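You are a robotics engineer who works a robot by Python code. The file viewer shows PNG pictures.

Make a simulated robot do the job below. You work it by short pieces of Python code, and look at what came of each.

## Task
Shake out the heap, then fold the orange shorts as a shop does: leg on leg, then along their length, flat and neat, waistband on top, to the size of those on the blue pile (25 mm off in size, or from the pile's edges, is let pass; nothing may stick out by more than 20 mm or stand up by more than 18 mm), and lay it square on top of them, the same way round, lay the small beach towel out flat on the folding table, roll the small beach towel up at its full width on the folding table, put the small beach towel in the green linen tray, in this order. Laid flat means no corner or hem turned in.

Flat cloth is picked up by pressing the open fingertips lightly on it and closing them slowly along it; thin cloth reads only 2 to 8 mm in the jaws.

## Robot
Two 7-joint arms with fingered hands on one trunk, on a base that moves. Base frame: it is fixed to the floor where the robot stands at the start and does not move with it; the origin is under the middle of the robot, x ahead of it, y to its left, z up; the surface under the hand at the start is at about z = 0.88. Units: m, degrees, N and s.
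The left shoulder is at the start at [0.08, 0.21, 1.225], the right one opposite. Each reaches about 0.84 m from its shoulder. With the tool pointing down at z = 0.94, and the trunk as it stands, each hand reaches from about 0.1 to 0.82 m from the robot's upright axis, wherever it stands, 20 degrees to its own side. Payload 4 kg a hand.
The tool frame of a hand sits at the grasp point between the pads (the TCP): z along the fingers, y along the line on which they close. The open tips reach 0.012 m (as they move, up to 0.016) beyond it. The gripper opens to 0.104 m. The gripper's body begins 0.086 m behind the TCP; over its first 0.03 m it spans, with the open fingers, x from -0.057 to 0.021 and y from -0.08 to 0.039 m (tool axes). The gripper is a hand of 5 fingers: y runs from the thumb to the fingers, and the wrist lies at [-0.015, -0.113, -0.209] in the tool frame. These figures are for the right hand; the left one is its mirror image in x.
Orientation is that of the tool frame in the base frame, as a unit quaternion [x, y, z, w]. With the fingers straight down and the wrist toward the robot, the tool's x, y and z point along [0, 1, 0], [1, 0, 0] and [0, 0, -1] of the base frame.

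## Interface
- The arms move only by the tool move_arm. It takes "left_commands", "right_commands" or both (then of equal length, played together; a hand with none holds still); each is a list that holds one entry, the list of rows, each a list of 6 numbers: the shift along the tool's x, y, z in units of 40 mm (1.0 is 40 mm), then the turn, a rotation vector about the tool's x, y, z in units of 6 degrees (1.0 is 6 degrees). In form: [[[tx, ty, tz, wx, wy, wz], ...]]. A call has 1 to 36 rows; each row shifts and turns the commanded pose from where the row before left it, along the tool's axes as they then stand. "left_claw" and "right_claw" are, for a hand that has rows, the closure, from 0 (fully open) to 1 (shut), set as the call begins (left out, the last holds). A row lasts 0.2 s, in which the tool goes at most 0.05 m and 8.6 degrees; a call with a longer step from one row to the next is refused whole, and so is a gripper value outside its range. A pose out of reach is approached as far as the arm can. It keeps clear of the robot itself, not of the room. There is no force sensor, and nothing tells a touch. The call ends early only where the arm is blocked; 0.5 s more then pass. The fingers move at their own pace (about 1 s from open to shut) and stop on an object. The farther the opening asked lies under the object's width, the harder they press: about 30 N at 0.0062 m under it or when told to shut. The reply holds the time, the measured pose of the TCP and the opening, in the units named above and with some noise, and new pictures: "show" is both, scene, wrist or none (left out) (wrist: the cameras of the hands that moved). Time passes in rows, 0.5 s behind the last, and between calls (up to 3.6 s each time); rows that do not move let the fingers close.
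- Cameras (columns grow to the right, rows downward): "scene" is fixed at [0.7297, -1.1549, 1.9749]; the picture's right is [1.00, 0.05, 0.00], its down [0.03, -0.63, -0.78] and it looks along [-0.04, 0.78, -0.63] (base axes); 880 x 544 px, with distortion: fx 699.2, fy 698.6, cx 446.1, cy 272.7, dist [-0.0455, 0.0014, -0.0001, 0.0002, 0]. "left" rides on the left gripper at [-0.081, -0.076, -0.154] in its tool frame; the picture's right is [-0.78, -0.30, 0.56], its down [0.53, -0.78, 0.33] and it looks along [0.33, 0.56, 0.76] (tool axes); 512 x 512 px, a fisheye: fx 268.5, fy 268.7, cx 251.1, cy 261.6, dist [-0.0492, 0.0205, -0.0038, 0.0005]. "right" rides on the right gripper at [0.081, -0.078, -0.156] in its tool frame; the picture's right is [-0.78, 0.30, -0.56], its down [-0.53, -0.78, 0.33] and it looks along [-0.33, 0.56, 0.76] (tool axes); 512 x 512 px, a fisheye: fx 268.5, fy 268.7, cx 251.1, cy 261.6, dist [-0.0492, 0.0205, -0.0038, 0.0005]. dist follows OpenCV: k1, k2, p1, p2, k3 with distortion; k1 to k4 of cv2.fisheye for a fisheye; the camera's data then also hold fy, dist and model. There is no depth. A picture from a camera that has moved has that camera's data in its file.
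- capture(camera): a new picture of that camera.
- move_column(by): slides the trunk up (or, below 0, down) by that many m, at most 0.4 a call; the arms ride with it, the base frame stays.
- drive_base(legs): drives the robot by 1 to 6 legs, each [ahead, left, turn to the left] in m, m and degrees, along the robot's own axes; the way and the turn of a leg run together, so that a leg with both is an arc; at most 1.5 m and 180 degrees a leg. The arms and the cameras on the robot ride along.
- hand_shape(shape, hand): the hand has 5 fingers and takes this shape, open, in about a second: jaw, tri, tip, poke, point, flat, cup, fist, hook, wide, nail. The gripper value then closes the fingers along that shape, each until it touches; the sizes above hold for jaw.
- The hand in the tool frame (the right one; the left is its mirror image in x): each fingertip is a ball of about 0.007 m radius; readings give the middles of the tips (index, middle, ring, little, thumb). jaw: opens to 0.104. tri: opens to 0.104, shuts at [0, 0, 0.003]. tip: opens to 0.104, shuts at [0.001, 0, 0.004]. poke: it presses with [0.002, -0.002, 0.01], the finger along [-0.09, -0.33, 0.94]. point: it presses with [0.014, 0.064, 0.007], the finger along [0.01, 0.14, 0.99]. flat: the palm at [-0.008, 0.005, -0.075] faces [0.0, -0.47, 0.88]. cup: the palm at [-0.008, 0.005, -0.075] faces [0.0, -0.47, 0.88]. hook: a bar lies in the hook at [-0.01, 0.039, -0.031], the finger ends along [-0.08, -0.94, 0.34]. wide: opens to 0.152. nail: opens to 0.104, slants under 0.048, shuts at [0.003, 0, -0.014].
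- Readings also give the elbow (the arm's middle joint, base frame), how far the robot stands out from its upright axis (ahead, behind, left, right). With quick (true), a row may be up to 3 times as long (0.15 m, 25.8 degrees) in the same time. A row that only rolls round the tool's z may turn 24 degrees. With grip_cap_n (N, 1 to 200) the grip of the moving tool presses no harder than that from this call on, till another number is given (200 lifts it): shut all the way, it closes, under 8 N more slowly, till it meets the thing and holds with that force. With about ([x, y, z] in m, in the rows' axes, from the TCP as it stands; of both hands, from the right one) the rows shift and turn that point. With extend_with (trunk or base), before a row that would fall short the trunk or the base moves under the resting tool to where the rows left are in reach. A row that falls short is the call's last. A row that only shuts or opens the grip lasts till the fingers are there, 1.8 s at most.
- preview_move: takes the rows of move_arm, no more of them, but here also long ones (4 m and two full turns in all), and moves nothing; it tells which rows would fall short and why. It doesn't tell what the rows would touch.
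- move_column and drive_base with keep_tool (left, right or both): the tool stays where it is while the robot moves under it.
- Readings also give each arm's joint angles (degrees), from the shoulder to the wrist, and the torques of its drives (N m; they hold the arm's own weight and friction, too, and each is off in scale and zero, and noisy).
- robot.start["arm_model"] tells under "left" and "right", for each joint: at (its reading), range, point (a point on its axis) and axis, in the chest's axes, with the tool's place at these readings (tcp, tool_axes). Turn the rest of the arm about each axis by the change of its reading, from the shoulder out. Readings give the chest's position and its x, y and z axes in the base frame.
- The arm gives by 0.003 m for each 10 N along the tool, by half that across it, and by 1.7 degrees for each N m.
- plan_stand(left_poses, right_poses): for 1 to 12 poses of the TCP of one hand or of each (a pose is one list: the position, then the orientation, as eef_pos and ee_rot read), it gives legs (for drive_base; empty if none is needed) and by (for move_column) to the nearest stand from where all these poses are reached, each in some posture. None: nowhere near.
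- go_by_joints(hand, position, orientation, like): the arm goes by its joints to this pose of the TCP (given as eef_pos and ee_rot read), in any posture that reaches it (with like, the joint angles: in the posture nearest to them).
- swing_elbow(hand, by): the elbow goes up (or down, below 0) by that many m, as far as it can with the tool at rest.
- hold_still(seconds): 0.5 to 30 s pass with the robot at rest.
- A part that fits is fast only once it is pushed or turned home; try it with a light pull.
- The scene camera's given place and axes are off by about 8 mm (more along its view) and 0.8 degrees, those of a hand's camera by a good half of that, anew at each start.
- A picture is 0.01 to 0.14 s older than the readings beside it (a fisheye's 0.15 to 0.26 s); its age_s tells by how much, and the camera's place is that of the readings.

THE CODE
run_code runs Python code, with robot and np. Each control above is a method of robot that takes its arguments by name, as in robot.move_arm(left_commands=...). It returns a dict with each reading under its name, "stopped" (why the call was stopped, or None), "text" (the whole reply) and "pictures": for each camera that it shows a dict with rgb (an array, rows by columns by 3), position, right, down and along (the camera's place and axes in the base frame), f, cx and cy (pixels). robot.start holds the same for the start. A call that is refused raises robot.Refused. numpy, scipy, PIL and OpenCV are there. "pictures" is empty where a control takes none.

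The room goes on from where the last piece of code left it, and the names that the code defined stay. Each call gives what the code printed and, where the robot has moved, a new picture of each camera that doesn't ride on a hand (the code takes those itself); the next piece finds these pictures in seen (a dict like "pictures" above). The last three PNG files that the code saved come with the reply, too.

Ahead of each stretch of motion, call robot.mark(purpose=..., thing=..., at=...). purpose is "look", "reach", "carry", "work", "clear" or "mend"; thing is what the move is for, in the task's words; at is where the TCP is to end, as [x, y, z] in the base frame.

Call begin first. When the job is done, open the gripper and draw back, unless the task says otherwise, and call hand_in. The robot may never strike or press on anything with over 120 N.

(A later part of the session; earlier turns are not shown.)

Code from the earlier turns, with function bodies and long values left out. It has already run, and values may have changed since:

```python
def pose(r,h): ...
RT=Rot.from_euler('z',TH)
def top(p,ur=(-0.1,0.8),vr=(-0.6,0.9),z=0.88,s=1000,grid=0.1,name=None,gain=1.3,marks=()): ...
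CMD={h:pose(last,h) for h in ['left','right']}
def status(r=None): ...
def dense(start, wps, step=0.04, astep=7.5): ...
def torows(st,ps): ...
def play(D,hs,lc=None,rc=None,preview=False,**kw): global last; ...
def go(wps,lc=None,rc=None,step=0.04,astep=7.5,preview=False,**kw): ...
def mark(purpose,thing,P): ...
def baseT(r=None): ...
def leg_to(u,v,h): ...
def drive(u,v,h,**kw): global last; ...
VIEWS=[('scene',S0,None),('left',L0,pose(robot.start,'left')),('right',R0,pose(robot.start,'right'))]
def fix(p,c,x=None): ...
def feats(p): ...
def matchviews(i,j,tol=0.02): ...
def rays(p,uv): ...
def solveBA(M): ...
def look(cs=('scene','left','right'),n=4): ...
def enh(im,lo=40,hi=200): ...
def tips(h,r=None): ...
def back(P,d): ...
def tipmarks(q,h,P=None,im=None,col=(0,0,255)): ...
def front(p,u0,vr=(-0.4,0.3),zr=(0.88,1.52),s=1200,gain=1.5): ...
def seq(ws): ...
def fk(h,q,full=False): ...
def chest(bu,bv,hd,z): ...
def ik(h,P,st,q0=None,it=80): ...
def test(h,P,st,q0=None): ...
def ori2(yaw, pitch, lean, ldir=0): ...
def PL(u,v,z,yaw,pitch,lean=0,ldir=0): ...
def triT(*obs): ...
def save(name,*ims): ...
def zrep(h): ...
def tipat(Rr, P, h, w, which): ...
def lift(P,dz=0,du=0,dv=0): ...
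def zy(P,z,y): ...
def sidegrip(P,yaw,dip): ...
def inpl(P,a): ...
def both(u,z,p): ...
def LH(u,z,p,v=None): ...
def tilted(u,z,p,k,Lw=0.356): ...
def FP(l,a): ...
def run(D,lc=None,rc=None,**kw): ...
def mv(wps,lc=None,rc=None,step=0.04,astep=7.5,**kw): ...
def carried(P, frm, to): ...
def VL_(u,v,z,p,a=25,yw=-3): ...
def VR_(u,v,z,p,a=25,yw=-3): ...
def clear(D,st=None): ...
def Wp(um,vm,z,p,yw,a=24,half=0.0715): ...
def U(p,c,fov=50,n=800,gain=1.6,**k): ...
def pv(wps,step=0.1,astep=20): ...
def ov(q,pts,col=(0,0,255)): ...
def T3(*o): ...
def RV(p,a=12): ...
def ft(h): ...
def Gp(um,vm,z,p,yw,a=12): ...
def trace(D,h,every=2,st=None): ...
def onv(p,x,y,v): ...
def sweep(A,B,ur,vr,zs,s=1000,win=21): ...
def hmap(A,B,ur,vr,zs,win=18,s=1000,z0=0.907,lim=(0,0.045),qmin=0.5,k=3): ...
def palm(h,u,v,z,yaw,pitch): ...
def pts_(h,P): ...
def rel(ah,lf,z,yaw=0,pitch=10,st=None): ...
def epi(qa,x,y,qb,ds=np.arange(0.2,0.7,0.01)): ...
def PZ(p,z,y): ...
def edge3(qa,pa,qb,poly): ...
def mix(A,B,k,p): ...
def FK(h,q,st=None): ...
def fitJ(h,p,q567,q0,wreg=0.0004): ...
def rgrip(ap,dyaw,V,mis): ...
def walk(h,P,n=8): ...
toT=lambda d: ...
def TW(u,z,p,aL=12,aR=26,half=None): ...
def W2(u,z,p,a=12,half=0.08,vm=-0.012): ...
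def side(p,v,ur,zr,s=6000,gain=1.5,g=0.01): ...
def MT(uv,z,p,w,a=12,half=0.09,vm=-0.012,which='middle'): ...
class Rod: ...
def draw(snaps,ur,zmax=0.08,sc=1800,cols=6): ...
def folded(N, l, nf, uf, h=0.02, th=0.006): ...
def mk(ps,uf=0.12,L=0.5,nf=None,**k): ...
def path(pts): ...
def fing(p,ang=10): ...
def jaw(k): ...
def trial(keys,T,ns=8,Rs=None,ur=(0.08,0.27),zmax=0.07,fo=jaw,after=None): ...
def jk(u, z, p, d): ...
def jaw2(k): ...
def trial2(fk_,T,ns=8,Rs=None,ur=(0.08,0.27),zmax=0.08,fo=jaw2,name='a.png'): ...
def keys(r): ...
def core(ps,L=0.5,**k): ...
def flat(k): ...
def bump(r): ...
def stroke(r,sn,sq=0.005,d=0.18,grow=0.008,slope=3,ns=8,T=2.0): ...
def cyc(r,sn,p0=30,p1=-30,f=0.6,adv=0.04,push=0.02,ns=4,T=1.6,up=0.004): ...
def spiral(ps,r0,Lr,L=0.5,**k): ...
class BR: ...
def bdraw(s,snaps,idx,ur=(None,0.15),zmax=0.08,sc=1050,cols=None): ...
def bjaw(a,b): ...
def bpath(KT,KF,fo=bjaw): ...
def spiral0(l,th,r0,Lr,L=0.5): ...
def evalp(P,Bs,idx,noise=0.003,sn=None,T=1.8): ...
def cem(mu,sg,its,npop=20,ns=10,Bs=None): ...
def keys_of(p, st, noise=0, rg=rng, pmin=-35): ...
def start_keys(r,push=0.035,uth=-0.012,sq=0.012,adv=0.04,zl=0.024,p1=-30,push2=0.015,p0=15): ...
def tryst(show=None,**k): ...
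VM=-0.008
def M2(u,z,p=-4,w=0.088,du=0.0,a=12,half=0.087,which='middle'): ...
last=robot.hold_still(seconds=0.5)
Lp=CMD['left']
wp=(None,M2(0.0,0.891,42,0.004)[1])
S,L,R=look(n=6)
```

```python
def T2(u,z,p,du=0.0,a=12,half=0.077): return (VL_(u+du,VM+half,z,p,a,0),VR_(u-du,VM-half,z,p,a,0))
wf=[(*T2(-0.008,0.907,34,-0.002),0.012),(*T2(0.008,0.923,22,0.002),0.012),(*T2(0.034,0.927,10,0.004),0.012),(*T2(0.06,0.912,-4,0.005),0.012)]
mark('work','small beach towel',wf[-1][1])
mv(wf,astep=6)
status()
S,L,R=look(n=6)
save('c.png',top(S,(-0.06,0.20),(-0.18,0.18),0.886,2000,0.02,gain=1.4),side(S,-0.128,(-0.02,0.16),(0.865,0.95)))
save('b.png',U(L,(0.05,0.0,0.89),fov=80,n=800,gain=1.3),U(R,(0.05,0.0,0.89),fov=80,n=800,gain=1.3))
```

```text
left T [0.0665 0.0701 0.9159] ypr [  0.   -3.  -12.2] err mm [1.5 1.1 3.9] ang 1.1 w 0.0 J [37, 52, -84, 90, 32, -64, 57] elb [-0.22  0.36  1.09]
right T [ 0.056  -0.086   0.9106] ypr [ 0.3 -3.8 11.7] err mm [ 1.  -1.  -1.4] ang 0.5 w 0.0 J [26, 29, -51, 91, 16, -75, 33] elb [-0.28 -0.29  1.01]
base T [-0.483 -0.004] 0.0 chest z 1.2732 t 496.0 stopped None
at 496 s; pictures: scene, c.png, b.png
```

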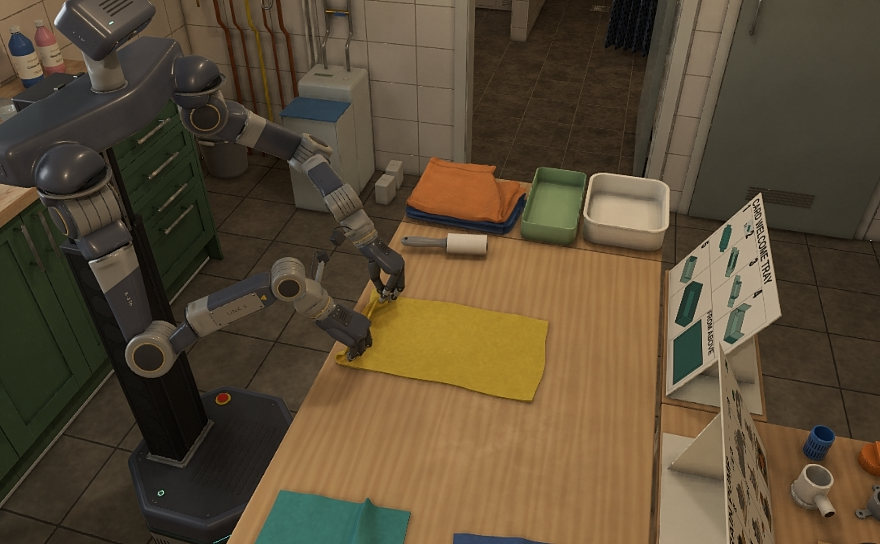

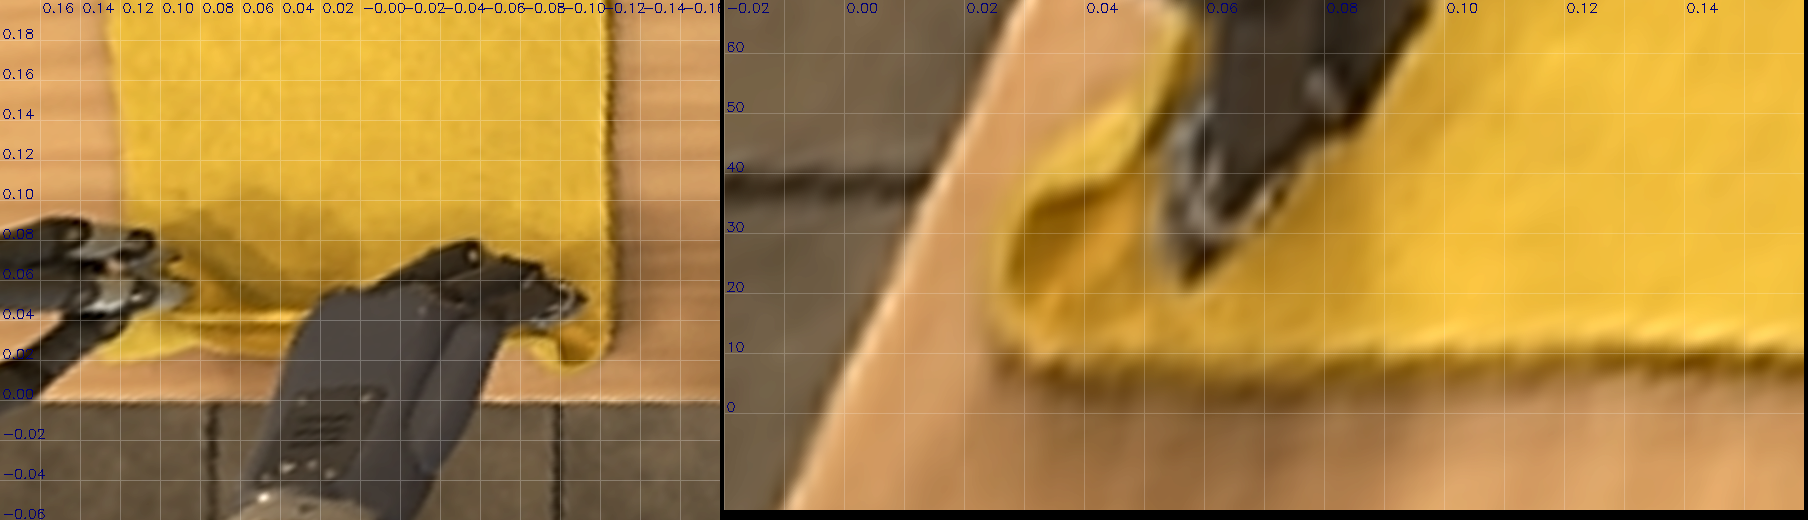

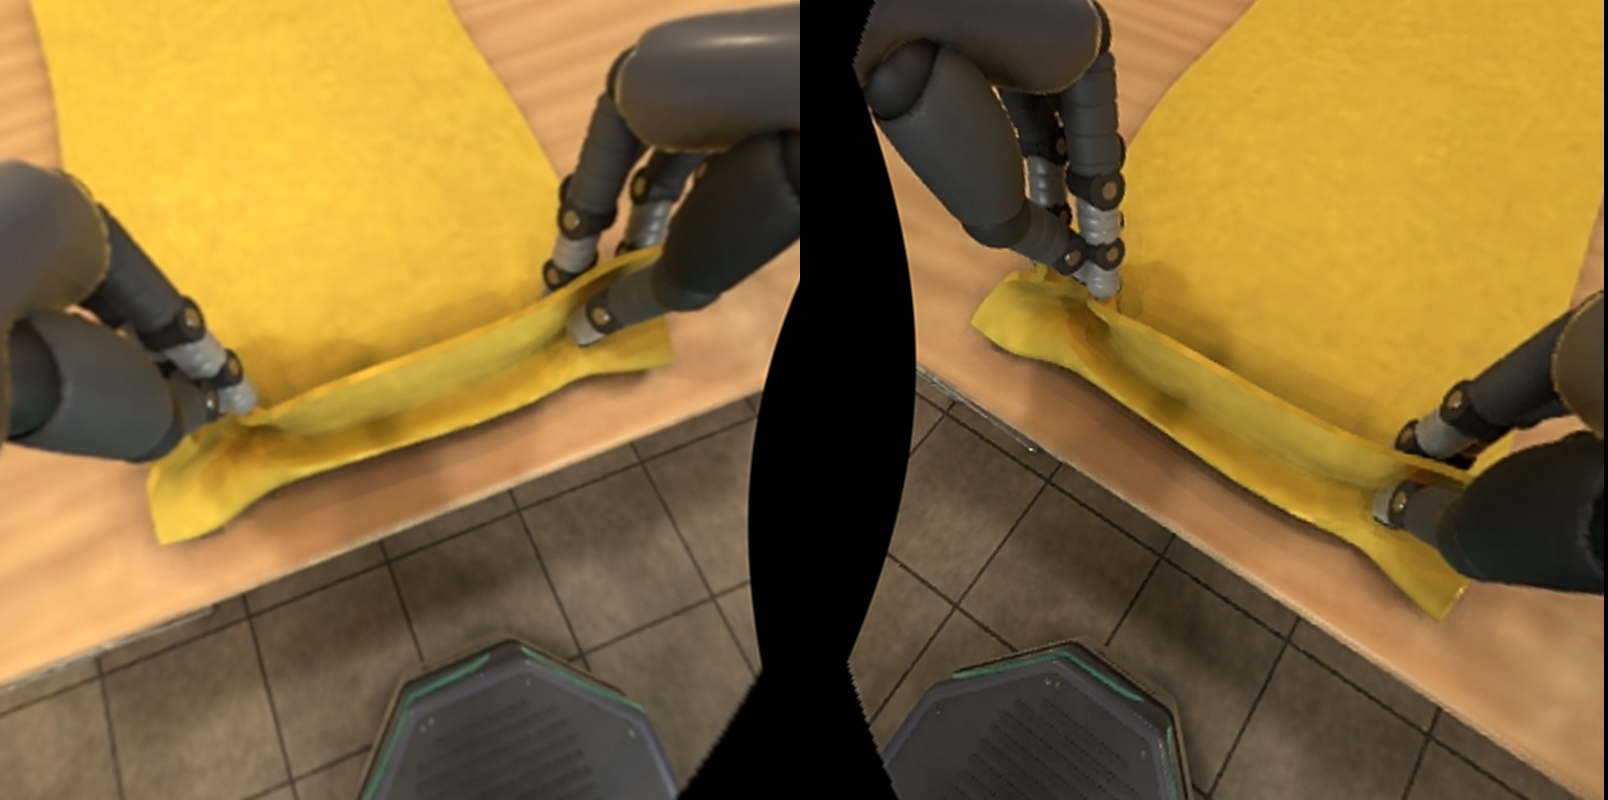

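```python
mv([(*T2(0.072,0.911,-8,0.005),0.012)])
VM=-0.002
mv([(*T2(0.072,0.922,-4,0.002),0.005),(*T2(0.066,0.922,6,0.0),0.005)],lc=0.2,rc=0.2)
status();print(tips('left').round(4),tips('right').round(4))
S,L,R=look(n=6)
def pics(uc,vs=-0.123,fov=80):
    save('c.png',top(S,(uc-0.1,uc+0.16),(-0.18,0.18),0.886,2000,0.02,gain=1.4),side(S,vs,(uc-0.08,uc+0.10),(0.865,0.965)))
    save('b.png',U(L,(uc,0.0,0.89),fov=fov,n=800,gain=1.3),U(R,(uc,0.0,0.89),fov=fov,n=800,gain=1.3))
pics(0.06)
```

```text
left T [0.065  0.0763 0.9247] ypr [  0.1   6.5 -12.1] err mm [-1.   1.3  2.7] ang 0.5 w 0.0837 J [44, 48, -88, 96, 19, -60, 60] elb [-0.25  0.37  1.07]
right T [ 0.0675 -0.0785  0.9227] ypr [ 0.2  6.1 11.7] err mm [1.5 0.5 0.7] ang 0.4 w 0.0827 J [28, 24, -54, 95, 8, -66, 34] elb [-0.31 -0.28  1.  ]
base T [-0.483 -0.004] 0.0 chest z 1.2734 t 499.0 stopped None
[[0.1137 0.0702 0.9272]
 [0.1148 0.0868 0.924 ]
 [0.1142 0.1031 0.9247]
 [0.1131 0.1216 0.9361]
 [0.016  0.0755 0.9159]] [[ 0.1163 -0.0721  0.925 ]
 [ 0.117  -0.0879  0.9216]
 [ 0.1172 -0.1046  0.9214]
 [ 0.1127 -0.1225  0.9325]
 [ 0.0176 -0.0778  0.9148]]
at 499 s; pictures: scene, c.png, b.png
```

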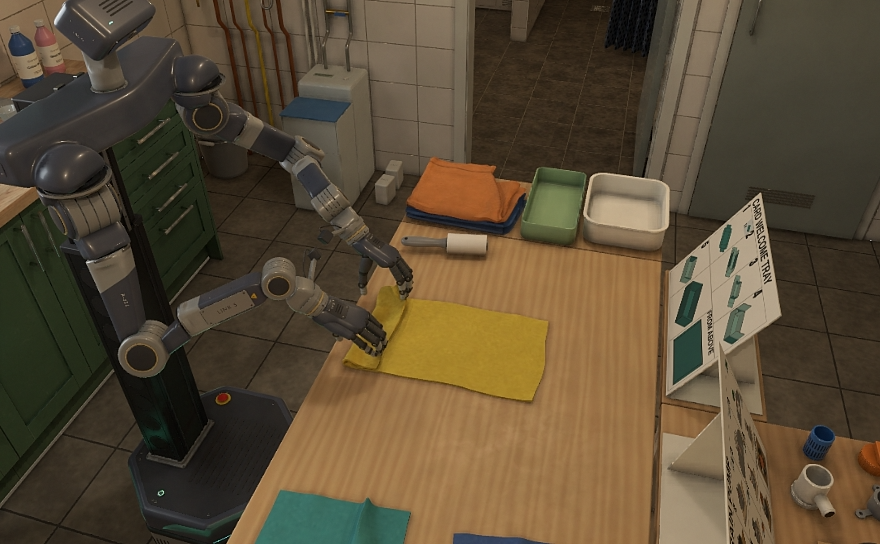

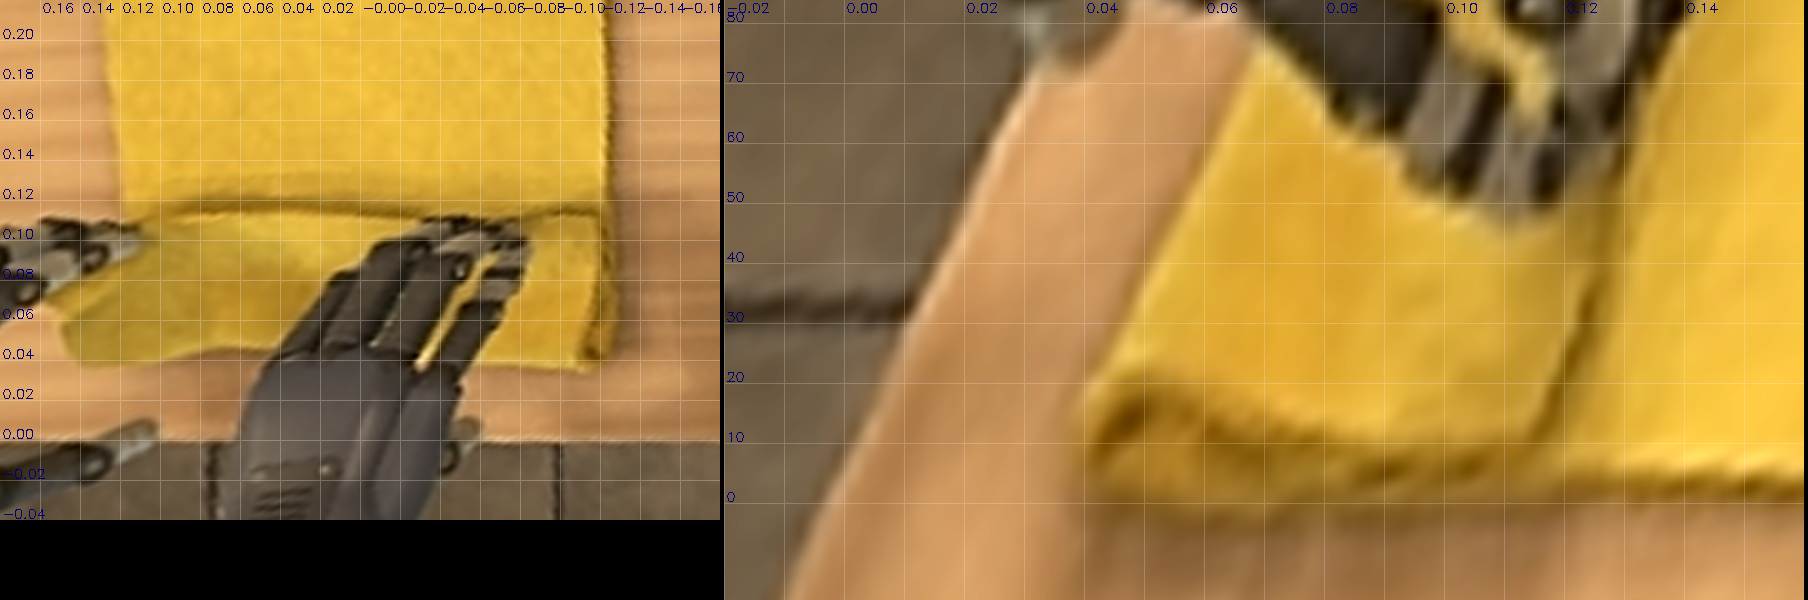

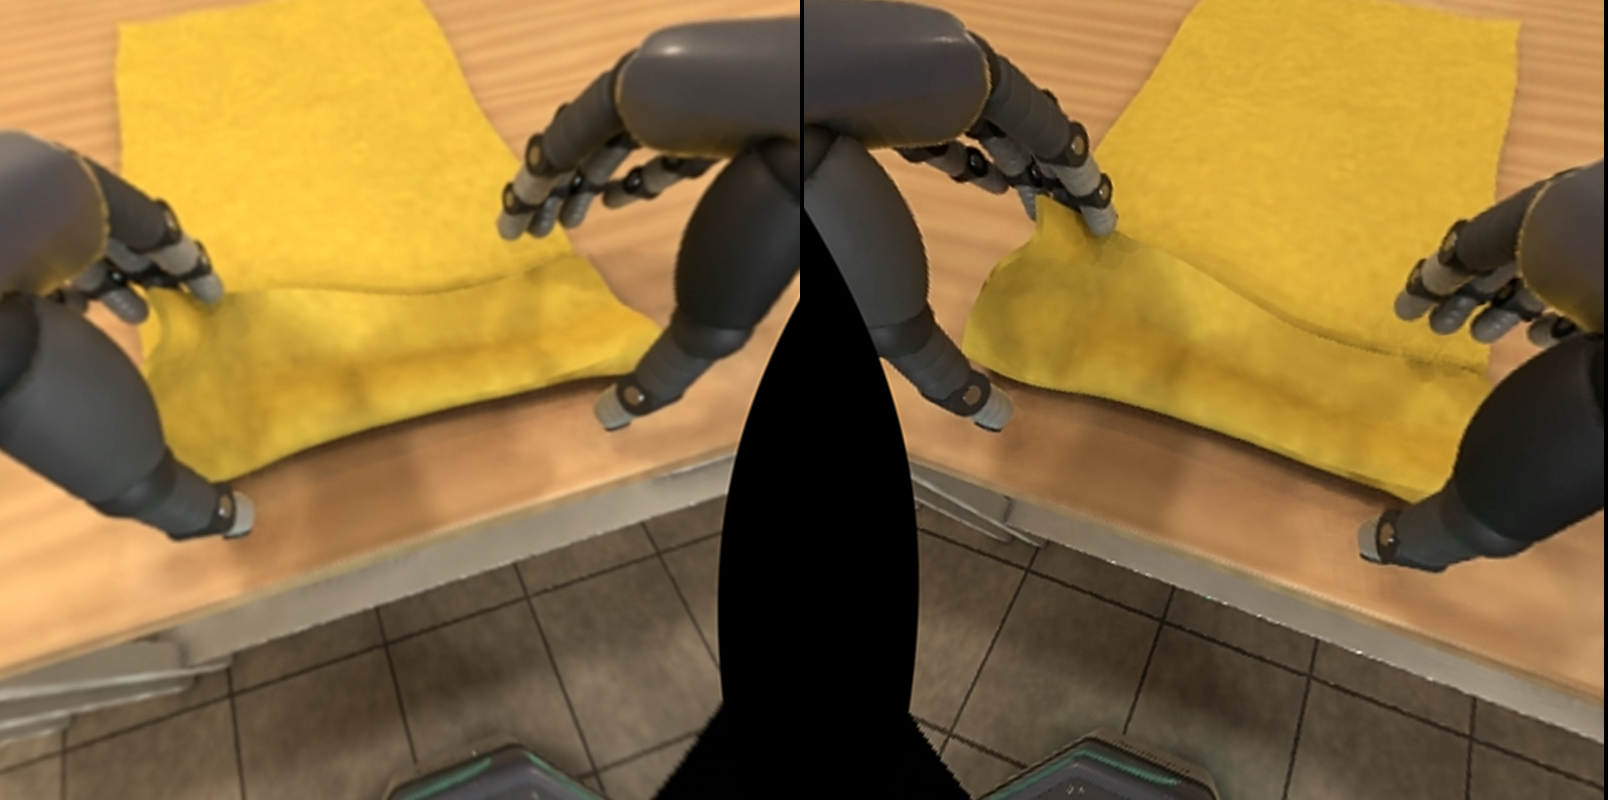

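```python
save('a.png',U(R,(0.105,0.09,0.92),fov=22,n=600,gain=1.8),U(L,(0.105,0.09,0.92),fov=30,n=600,gain=1.8),U(S,(0.095,0.1,0.915),fov=5,n=600,gain=1.6))
```

```text
at 499 s; pictures: a.png
```

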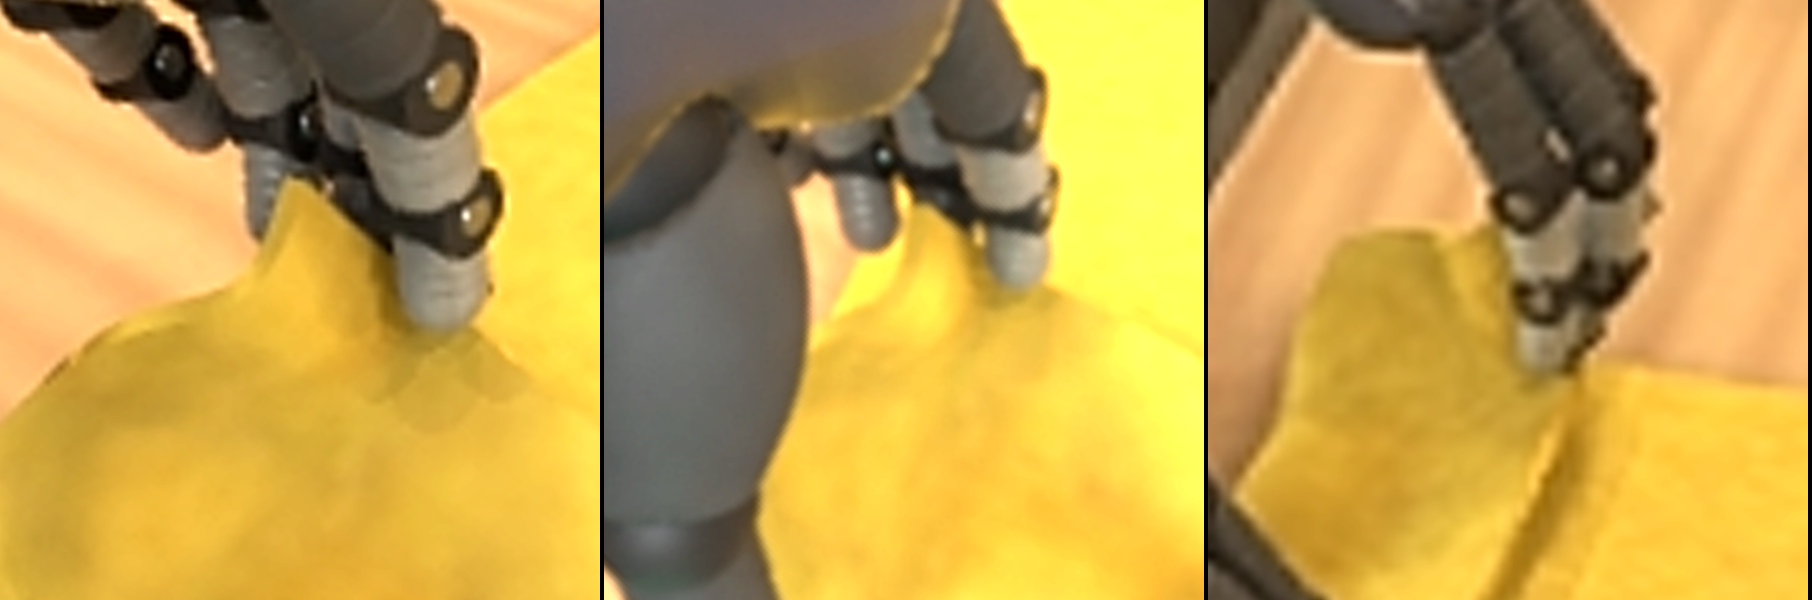

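```python
mv([(M2(0.138,0.931,6.5,0.099)[0],M2(0.134,0.912,6.5,0.099)[1],0.006)],lc=0.05,rc=0.05)
print(tips('left').round(4),tips('right').round(4))
S,L,R=look(n=6);pics(0.07)
```

```text
[[0.1379 0.0699 0.9392]
 [0.1391 0.0863 0.9354]
 [0.1391 0.1032 0.9346]
 [0.1345 0.1218 0.9495]
 [0.0246 0.0753 0.925 ]] [[ 0.1329 -0.0733  0.9151]
 [ 0.1352 -0.0901  0.9121]
 [ 0.1353 -0.1066  0.9115]
 [ 0.1329 -0.1255  0.927 ]
 [ 0.022  -0.0795  0.9035]]
at 501 s; pictures: scene, c.png, b.png
```

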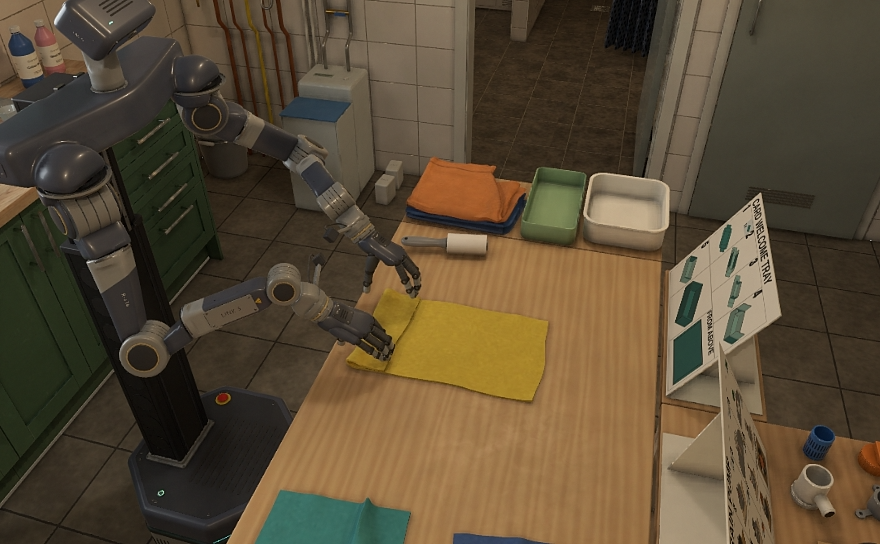

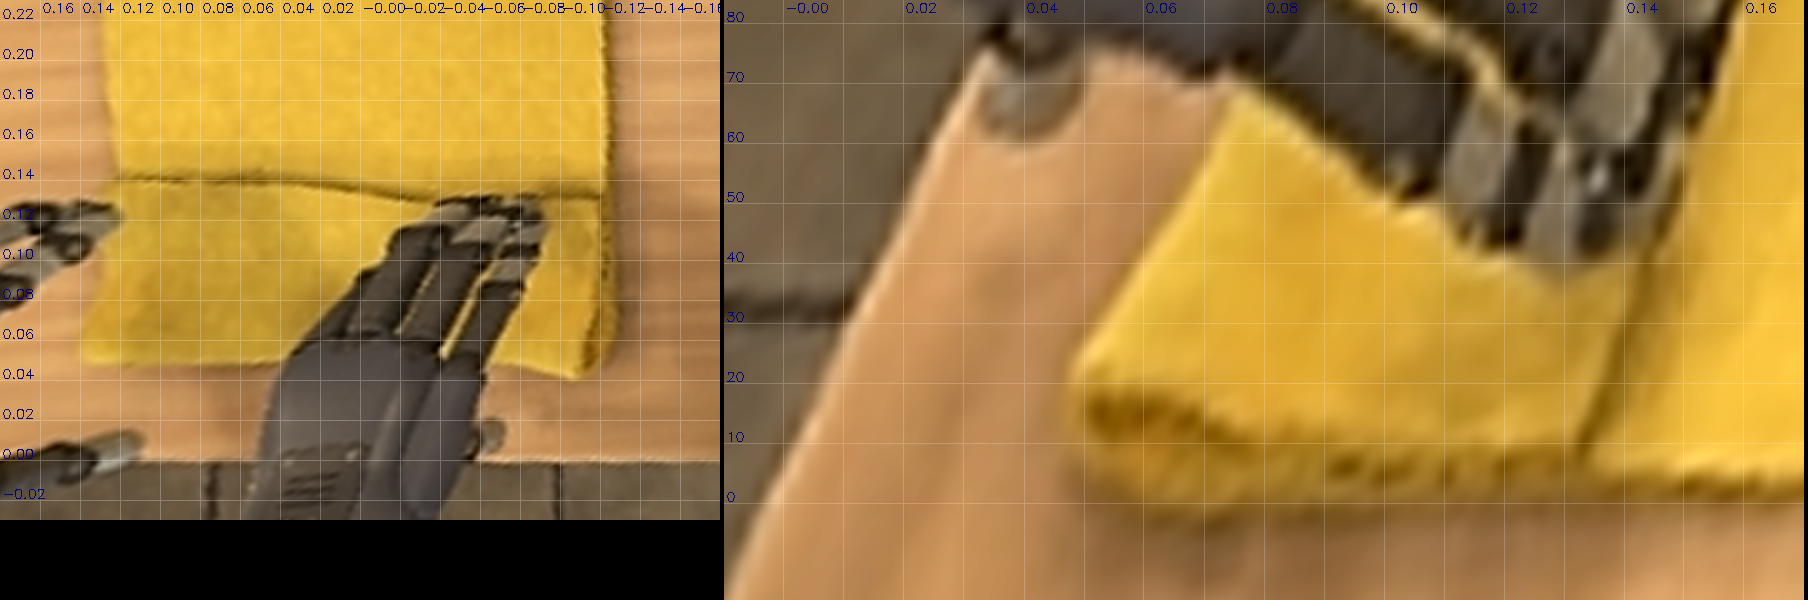

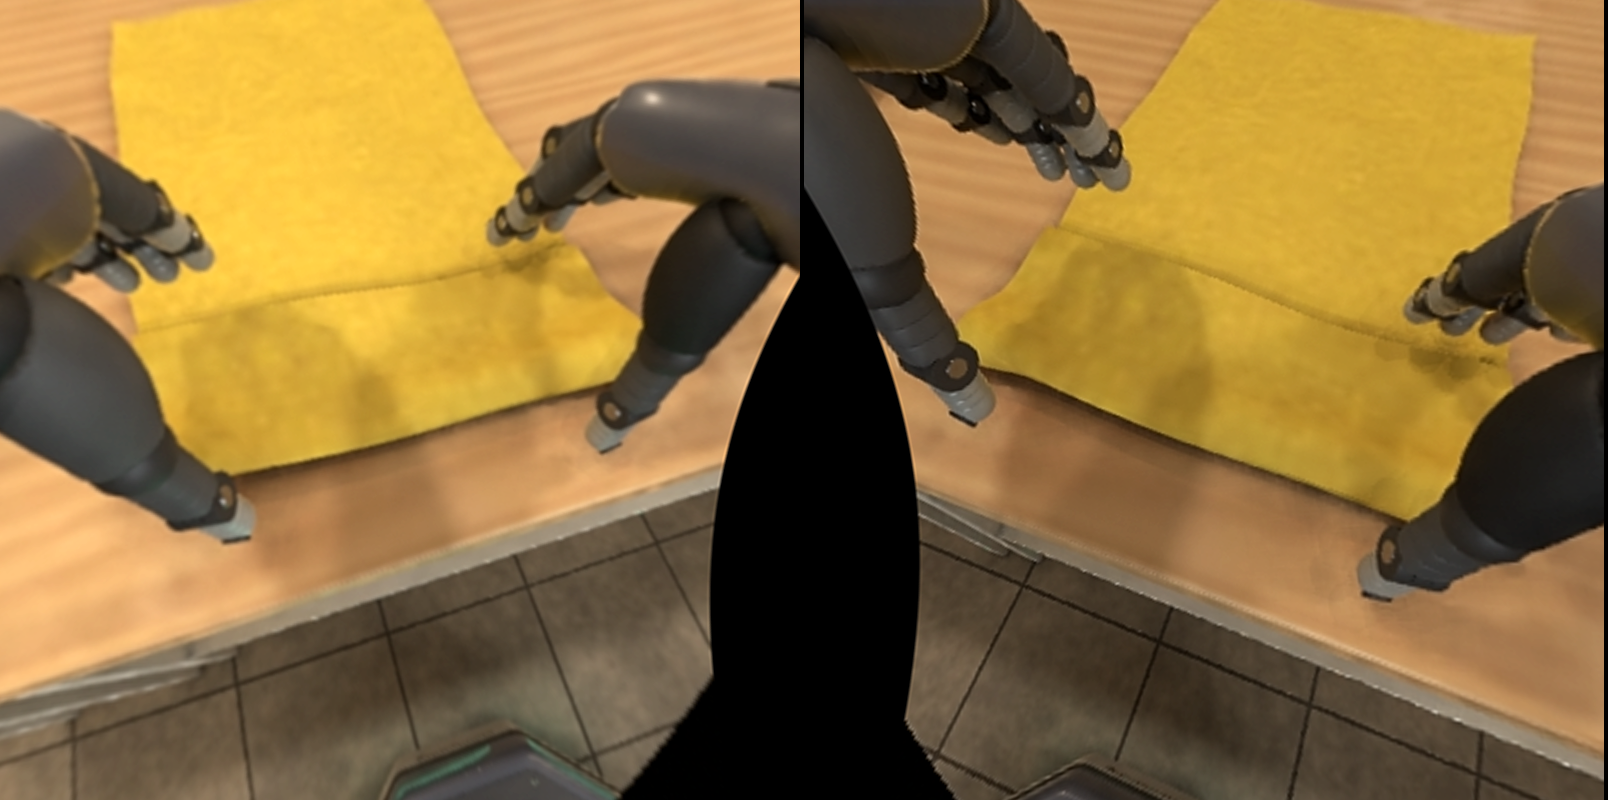

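```python
VM=0.0
CORR={'left':np.zeros(3),'right':np.zeros(3)}
def C2(w): return tuple((w[i][0]-CORR[h],w[i][1]) for i,h in enumerate(['left','right']))
def upd(k=1.0):
    for h in CORR: CORR[h]=CORR[h]*(1-k)+k*(pose(last,h)[0]-CMD[h][0])
    print({h:(RT.inv().apply(CORR[h])*1000).round(1) for h in CORR})
upd()
mark('work','small beach towel',M2(0.076,0.894,-3,0.099)[1])
mv([(*C2(M2(0.156,0.912,-3,0.099,0.004)),0.02),(*C2(M2(0.154,0.8945,-4,0.099,0.004)),0.009)])
upd();print(tips('left').round(4),tips('right').round(4))
mv([(*C2(M2(0.145,0.894,-4,0.099,0.004)),0.01),(*C2(M2(0.10,0.894,-2,0.099,0.003)),0.012),(*C2(M2(0.08,0.894,3,0.099,0.003)),0.01)])
upd();print(tips('left').round(4),tips('right').round(4))
S,L,R=look(n=6);pics(0.05)
```

```text
{'left': array([0. , 0.9, 2.9]), 'right': array([ 0.7, -0.9, -0.1])}
{'left': array([0.7, 0.6, 3.7]), 'right': array([-0.5,  0.6,  1.4])}
[[0.1587 0.0701 0.899 ]
 [0.1601 0.0868 0.8966]
 [0.16   0.1037 0.8958]
 [0.1583 0.1224 0.9112]
 [0.0456 0.0762 0.907 ]] [[ 0.1476 -0.069   0.8995]
 [ 0.1492 -0.0858  0.8963]
 [ 0.1493 -0.1023  0.8958]
 [ 0.1498 -0.1211  0.9117]
 [ 0.0363 -0.0752  0.9081]]
{'left': array([2.1, 0.4, 3. ]), 'right': array([-2.2, -0.2,  2. ])}
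[[ 0.0839  0.0704  0.8968]
 [ 0.0855  0.0871  0.8947]
 [ 0.0855  0.104   0.8939]
 [ 0.0818  0.1227  0.909 ]
 [-0.0294  0.0762  0.8912]] [[ 0.0738 -0.0713  0.8978]
 [ 0.0758 -0.0881  0.8947]
 [ 0.0759 -0.1046  0.8942]
 [ 0.0745 -0.1234  0.91  ]
 [-0.0377 -0.0773  0.8931]]
Traceback (most recent call last):
  File "code204", line 13, in <module>
    S,L,R=look(n=6);pics(0.05)
          ~~~~^^^^^
  File "code9", line 52, in look
    p=capavg(c,n);VIEWS.append((c,p,None));out.append(fix(p,c))
                                                      ~~~^^^^^
  File "code8", line 5, in fix
    x=CORR[c] if x is None else x
      ~~~~^^^
KeyError: 'scene'
at 504 s; pictures: scene
```

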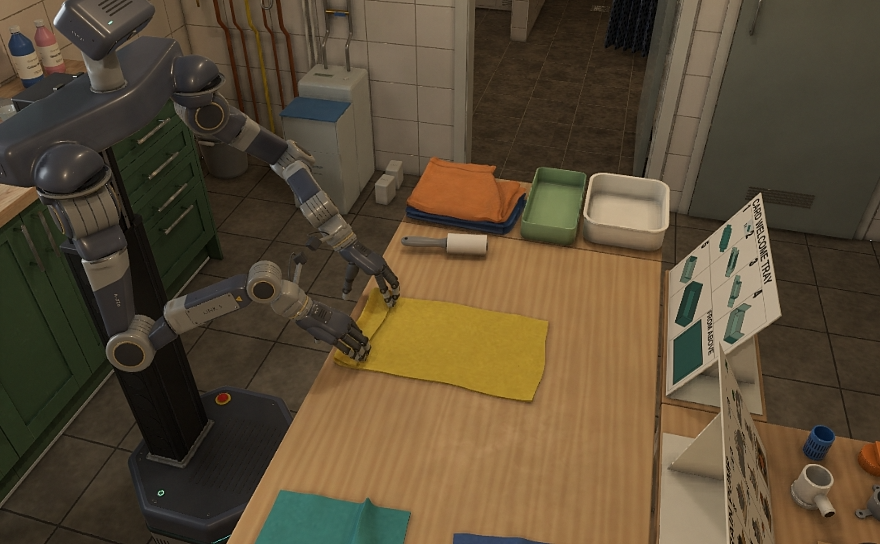

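```python
ERR=CORR
def C2(w): return tuple((w[i][0]-ERR[h],w[i][1]) for i,h in enumerate(['left','right']))
def upd(k=1.0):
    for h in ERR: ERR[h]=ERR[h]*(1-k)+k*(pose(last,h)[0]-CMD[h][0])
    print({h:(RT.inv().apply(ERR[h])*1000).round(1) for h in ERR})
print([v[0] for v in VIEWS[-5:]])
from scipy.optimize import least_squares
CORR={}
for (c,p,_),q in zip(VIEWS[-4:-1],(S,L,R)):
    f=lambda x:np.concatenate([np.asarray(fix(p,c,x)[k])-np.asarray(q[k]) for k in ('position','right','down','along')])
    r=least_squares(f,np.zeros(6));CORR[c]=r.x;print(c,r.x.round(4),np.abs(r.fun).max())
```

```text
['right', 'scene', 'left', 'right', 'scene']
scene [-0.0022 -0.0076 -0.006  -0.0049  0.004  -0.0011] 1.1102230246251565e-16
left [ 0.0009  0.0031 -0.0127 -0.0126 -0.0003 -0.001 ] 1.2212453270876722e-15
right [ 0.0028 -0.0002 -0.0073 -0.001  -0.0027  0.001 ] 3.824344174674366e-09
at 504 s; pictures: none, as the robot has not moved
```

```python
S,L,R=look(n=6);pics(0.05)
```

```text
at 504 s; pictures: c.png, b.png
```

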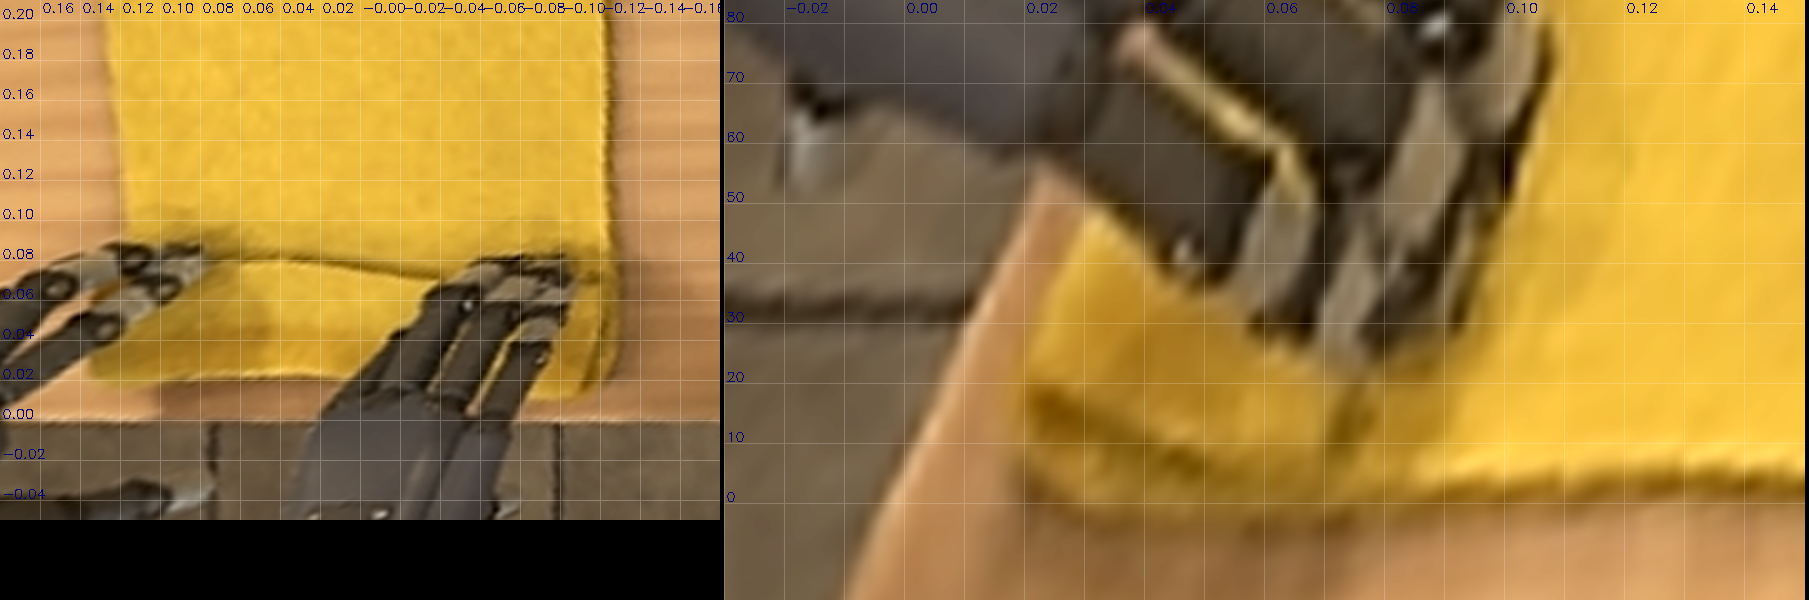

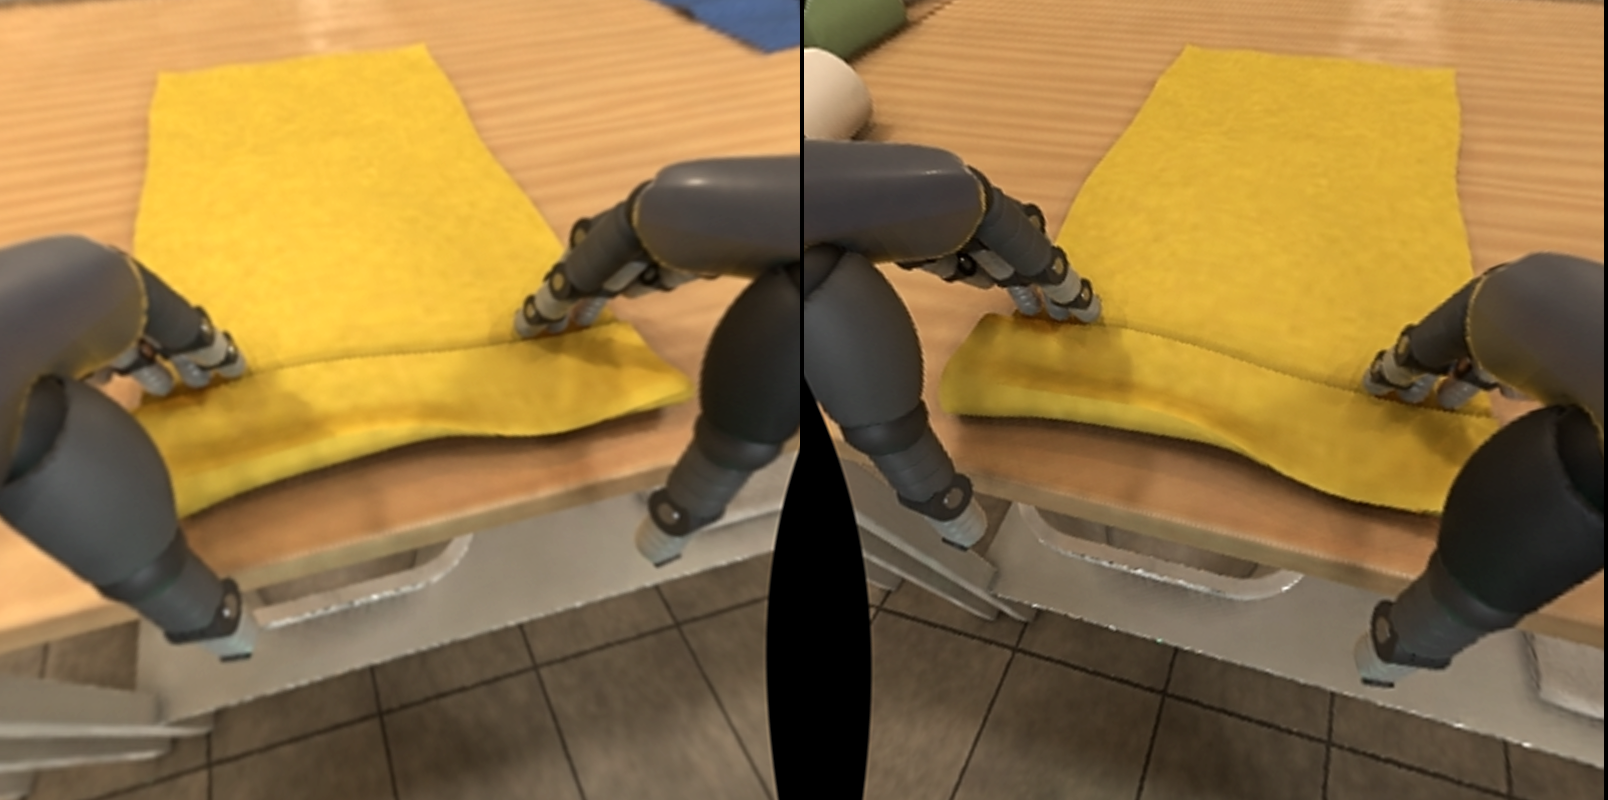

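```python
for h in ERR: ERR[h]=RT.apply([0,0,1])*ERR[h][2]
mv([(*C2(M2(0.071,0.8945,7.5,0.05,0.003)),0.006)],lc=0.52,rc=0.52)
print(tips('left').round(4),tips('right').round(4))
mv([(*C2(M2(0.071,0.8945,10,0.03,0.003)),0.005)],lc=0.71,rc=0.71)
status();print(tips('left').round(4),tips('right').round(4))
S,L,R=look(n=6);pics(0.05)
```

```text
[[ 0.0634  0.0702  0.899 ]
 [ 0.069   0.0868  0.8955]
 [ 0.0717  0.1042  0.8953]
 [ 0.0724  0.1219  0.9036]
 [-0.0036  0.0772  0.8891]] [[ 0.0669 -0.0706  0.8994]
 [ 0.0676 -0.0865  0.8949]
 [ 0.066  -0.1025  0.8956]
 [ 0.0654 -0.1206  0.9042]
 [-0.0046 -0.0759  0.8896]]
OFF right clock: 506.5
left_eef_pos: [0.5077, 0.0657, 0.8974]
left_ee_rot: [0.777, 0.615, -0.029, 0.13]
left_gripper_width: 0.0266
left_shape: jaw
left_fingertips: [[-0.0064, 0.0176, 0.003], [0.0111, 0.0171, 0.003], [0.0269, 0.019, -0.0003], [0.0428, 0.0207, -0.0114], [0.0011, -0.0442, 0.0037]]
left_joint ang
left T [0.0426 0.0763 0.8974] ypr [ -0.2   9.6 -12. ] err mm [-8.6 -0.7  3.6] ang 0.5 w 0.0266 J [49, 42, -95, 97, 9, -55, 62] elb [-0.28  0.37  1.05]
right T [ 0.0316 -0.0755  0.8964] ypr [ 0.2  8.9 11.6] err mm [0. 0. 0.] ang 0.0 w 0.0193 J [33, 14, -56, 98, 1, -59, 31] elb [-0.36 -0.26  0.98]
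base T [-0.483 -0.004] 0.0 chest z 1.2748 t 506.5 stopped None
[[ 6.020e-02  6.940e-02  8.987e-01]
 [ 6.040e-02  8.650e-02  8.951e-01]
 [ 6.230e-02  1.027e-01  8.953e-01]
 [ 6.280e-02  1.205e-01  9.031e-01]
 [-3.000e-04  7.680e-02  8.863e-01]] [[ 0.0392 -0.0692  0.8979]
 [ 0.0431 -0.0858  0.8953]
 [ 0.045  -0.102   0.8928]
 [ 0.0466 -0.1203  0.9018]
 [-0.0021 -0.0763  0.8868]]
at 508 s; pictures: scene, c.png, b.png
```

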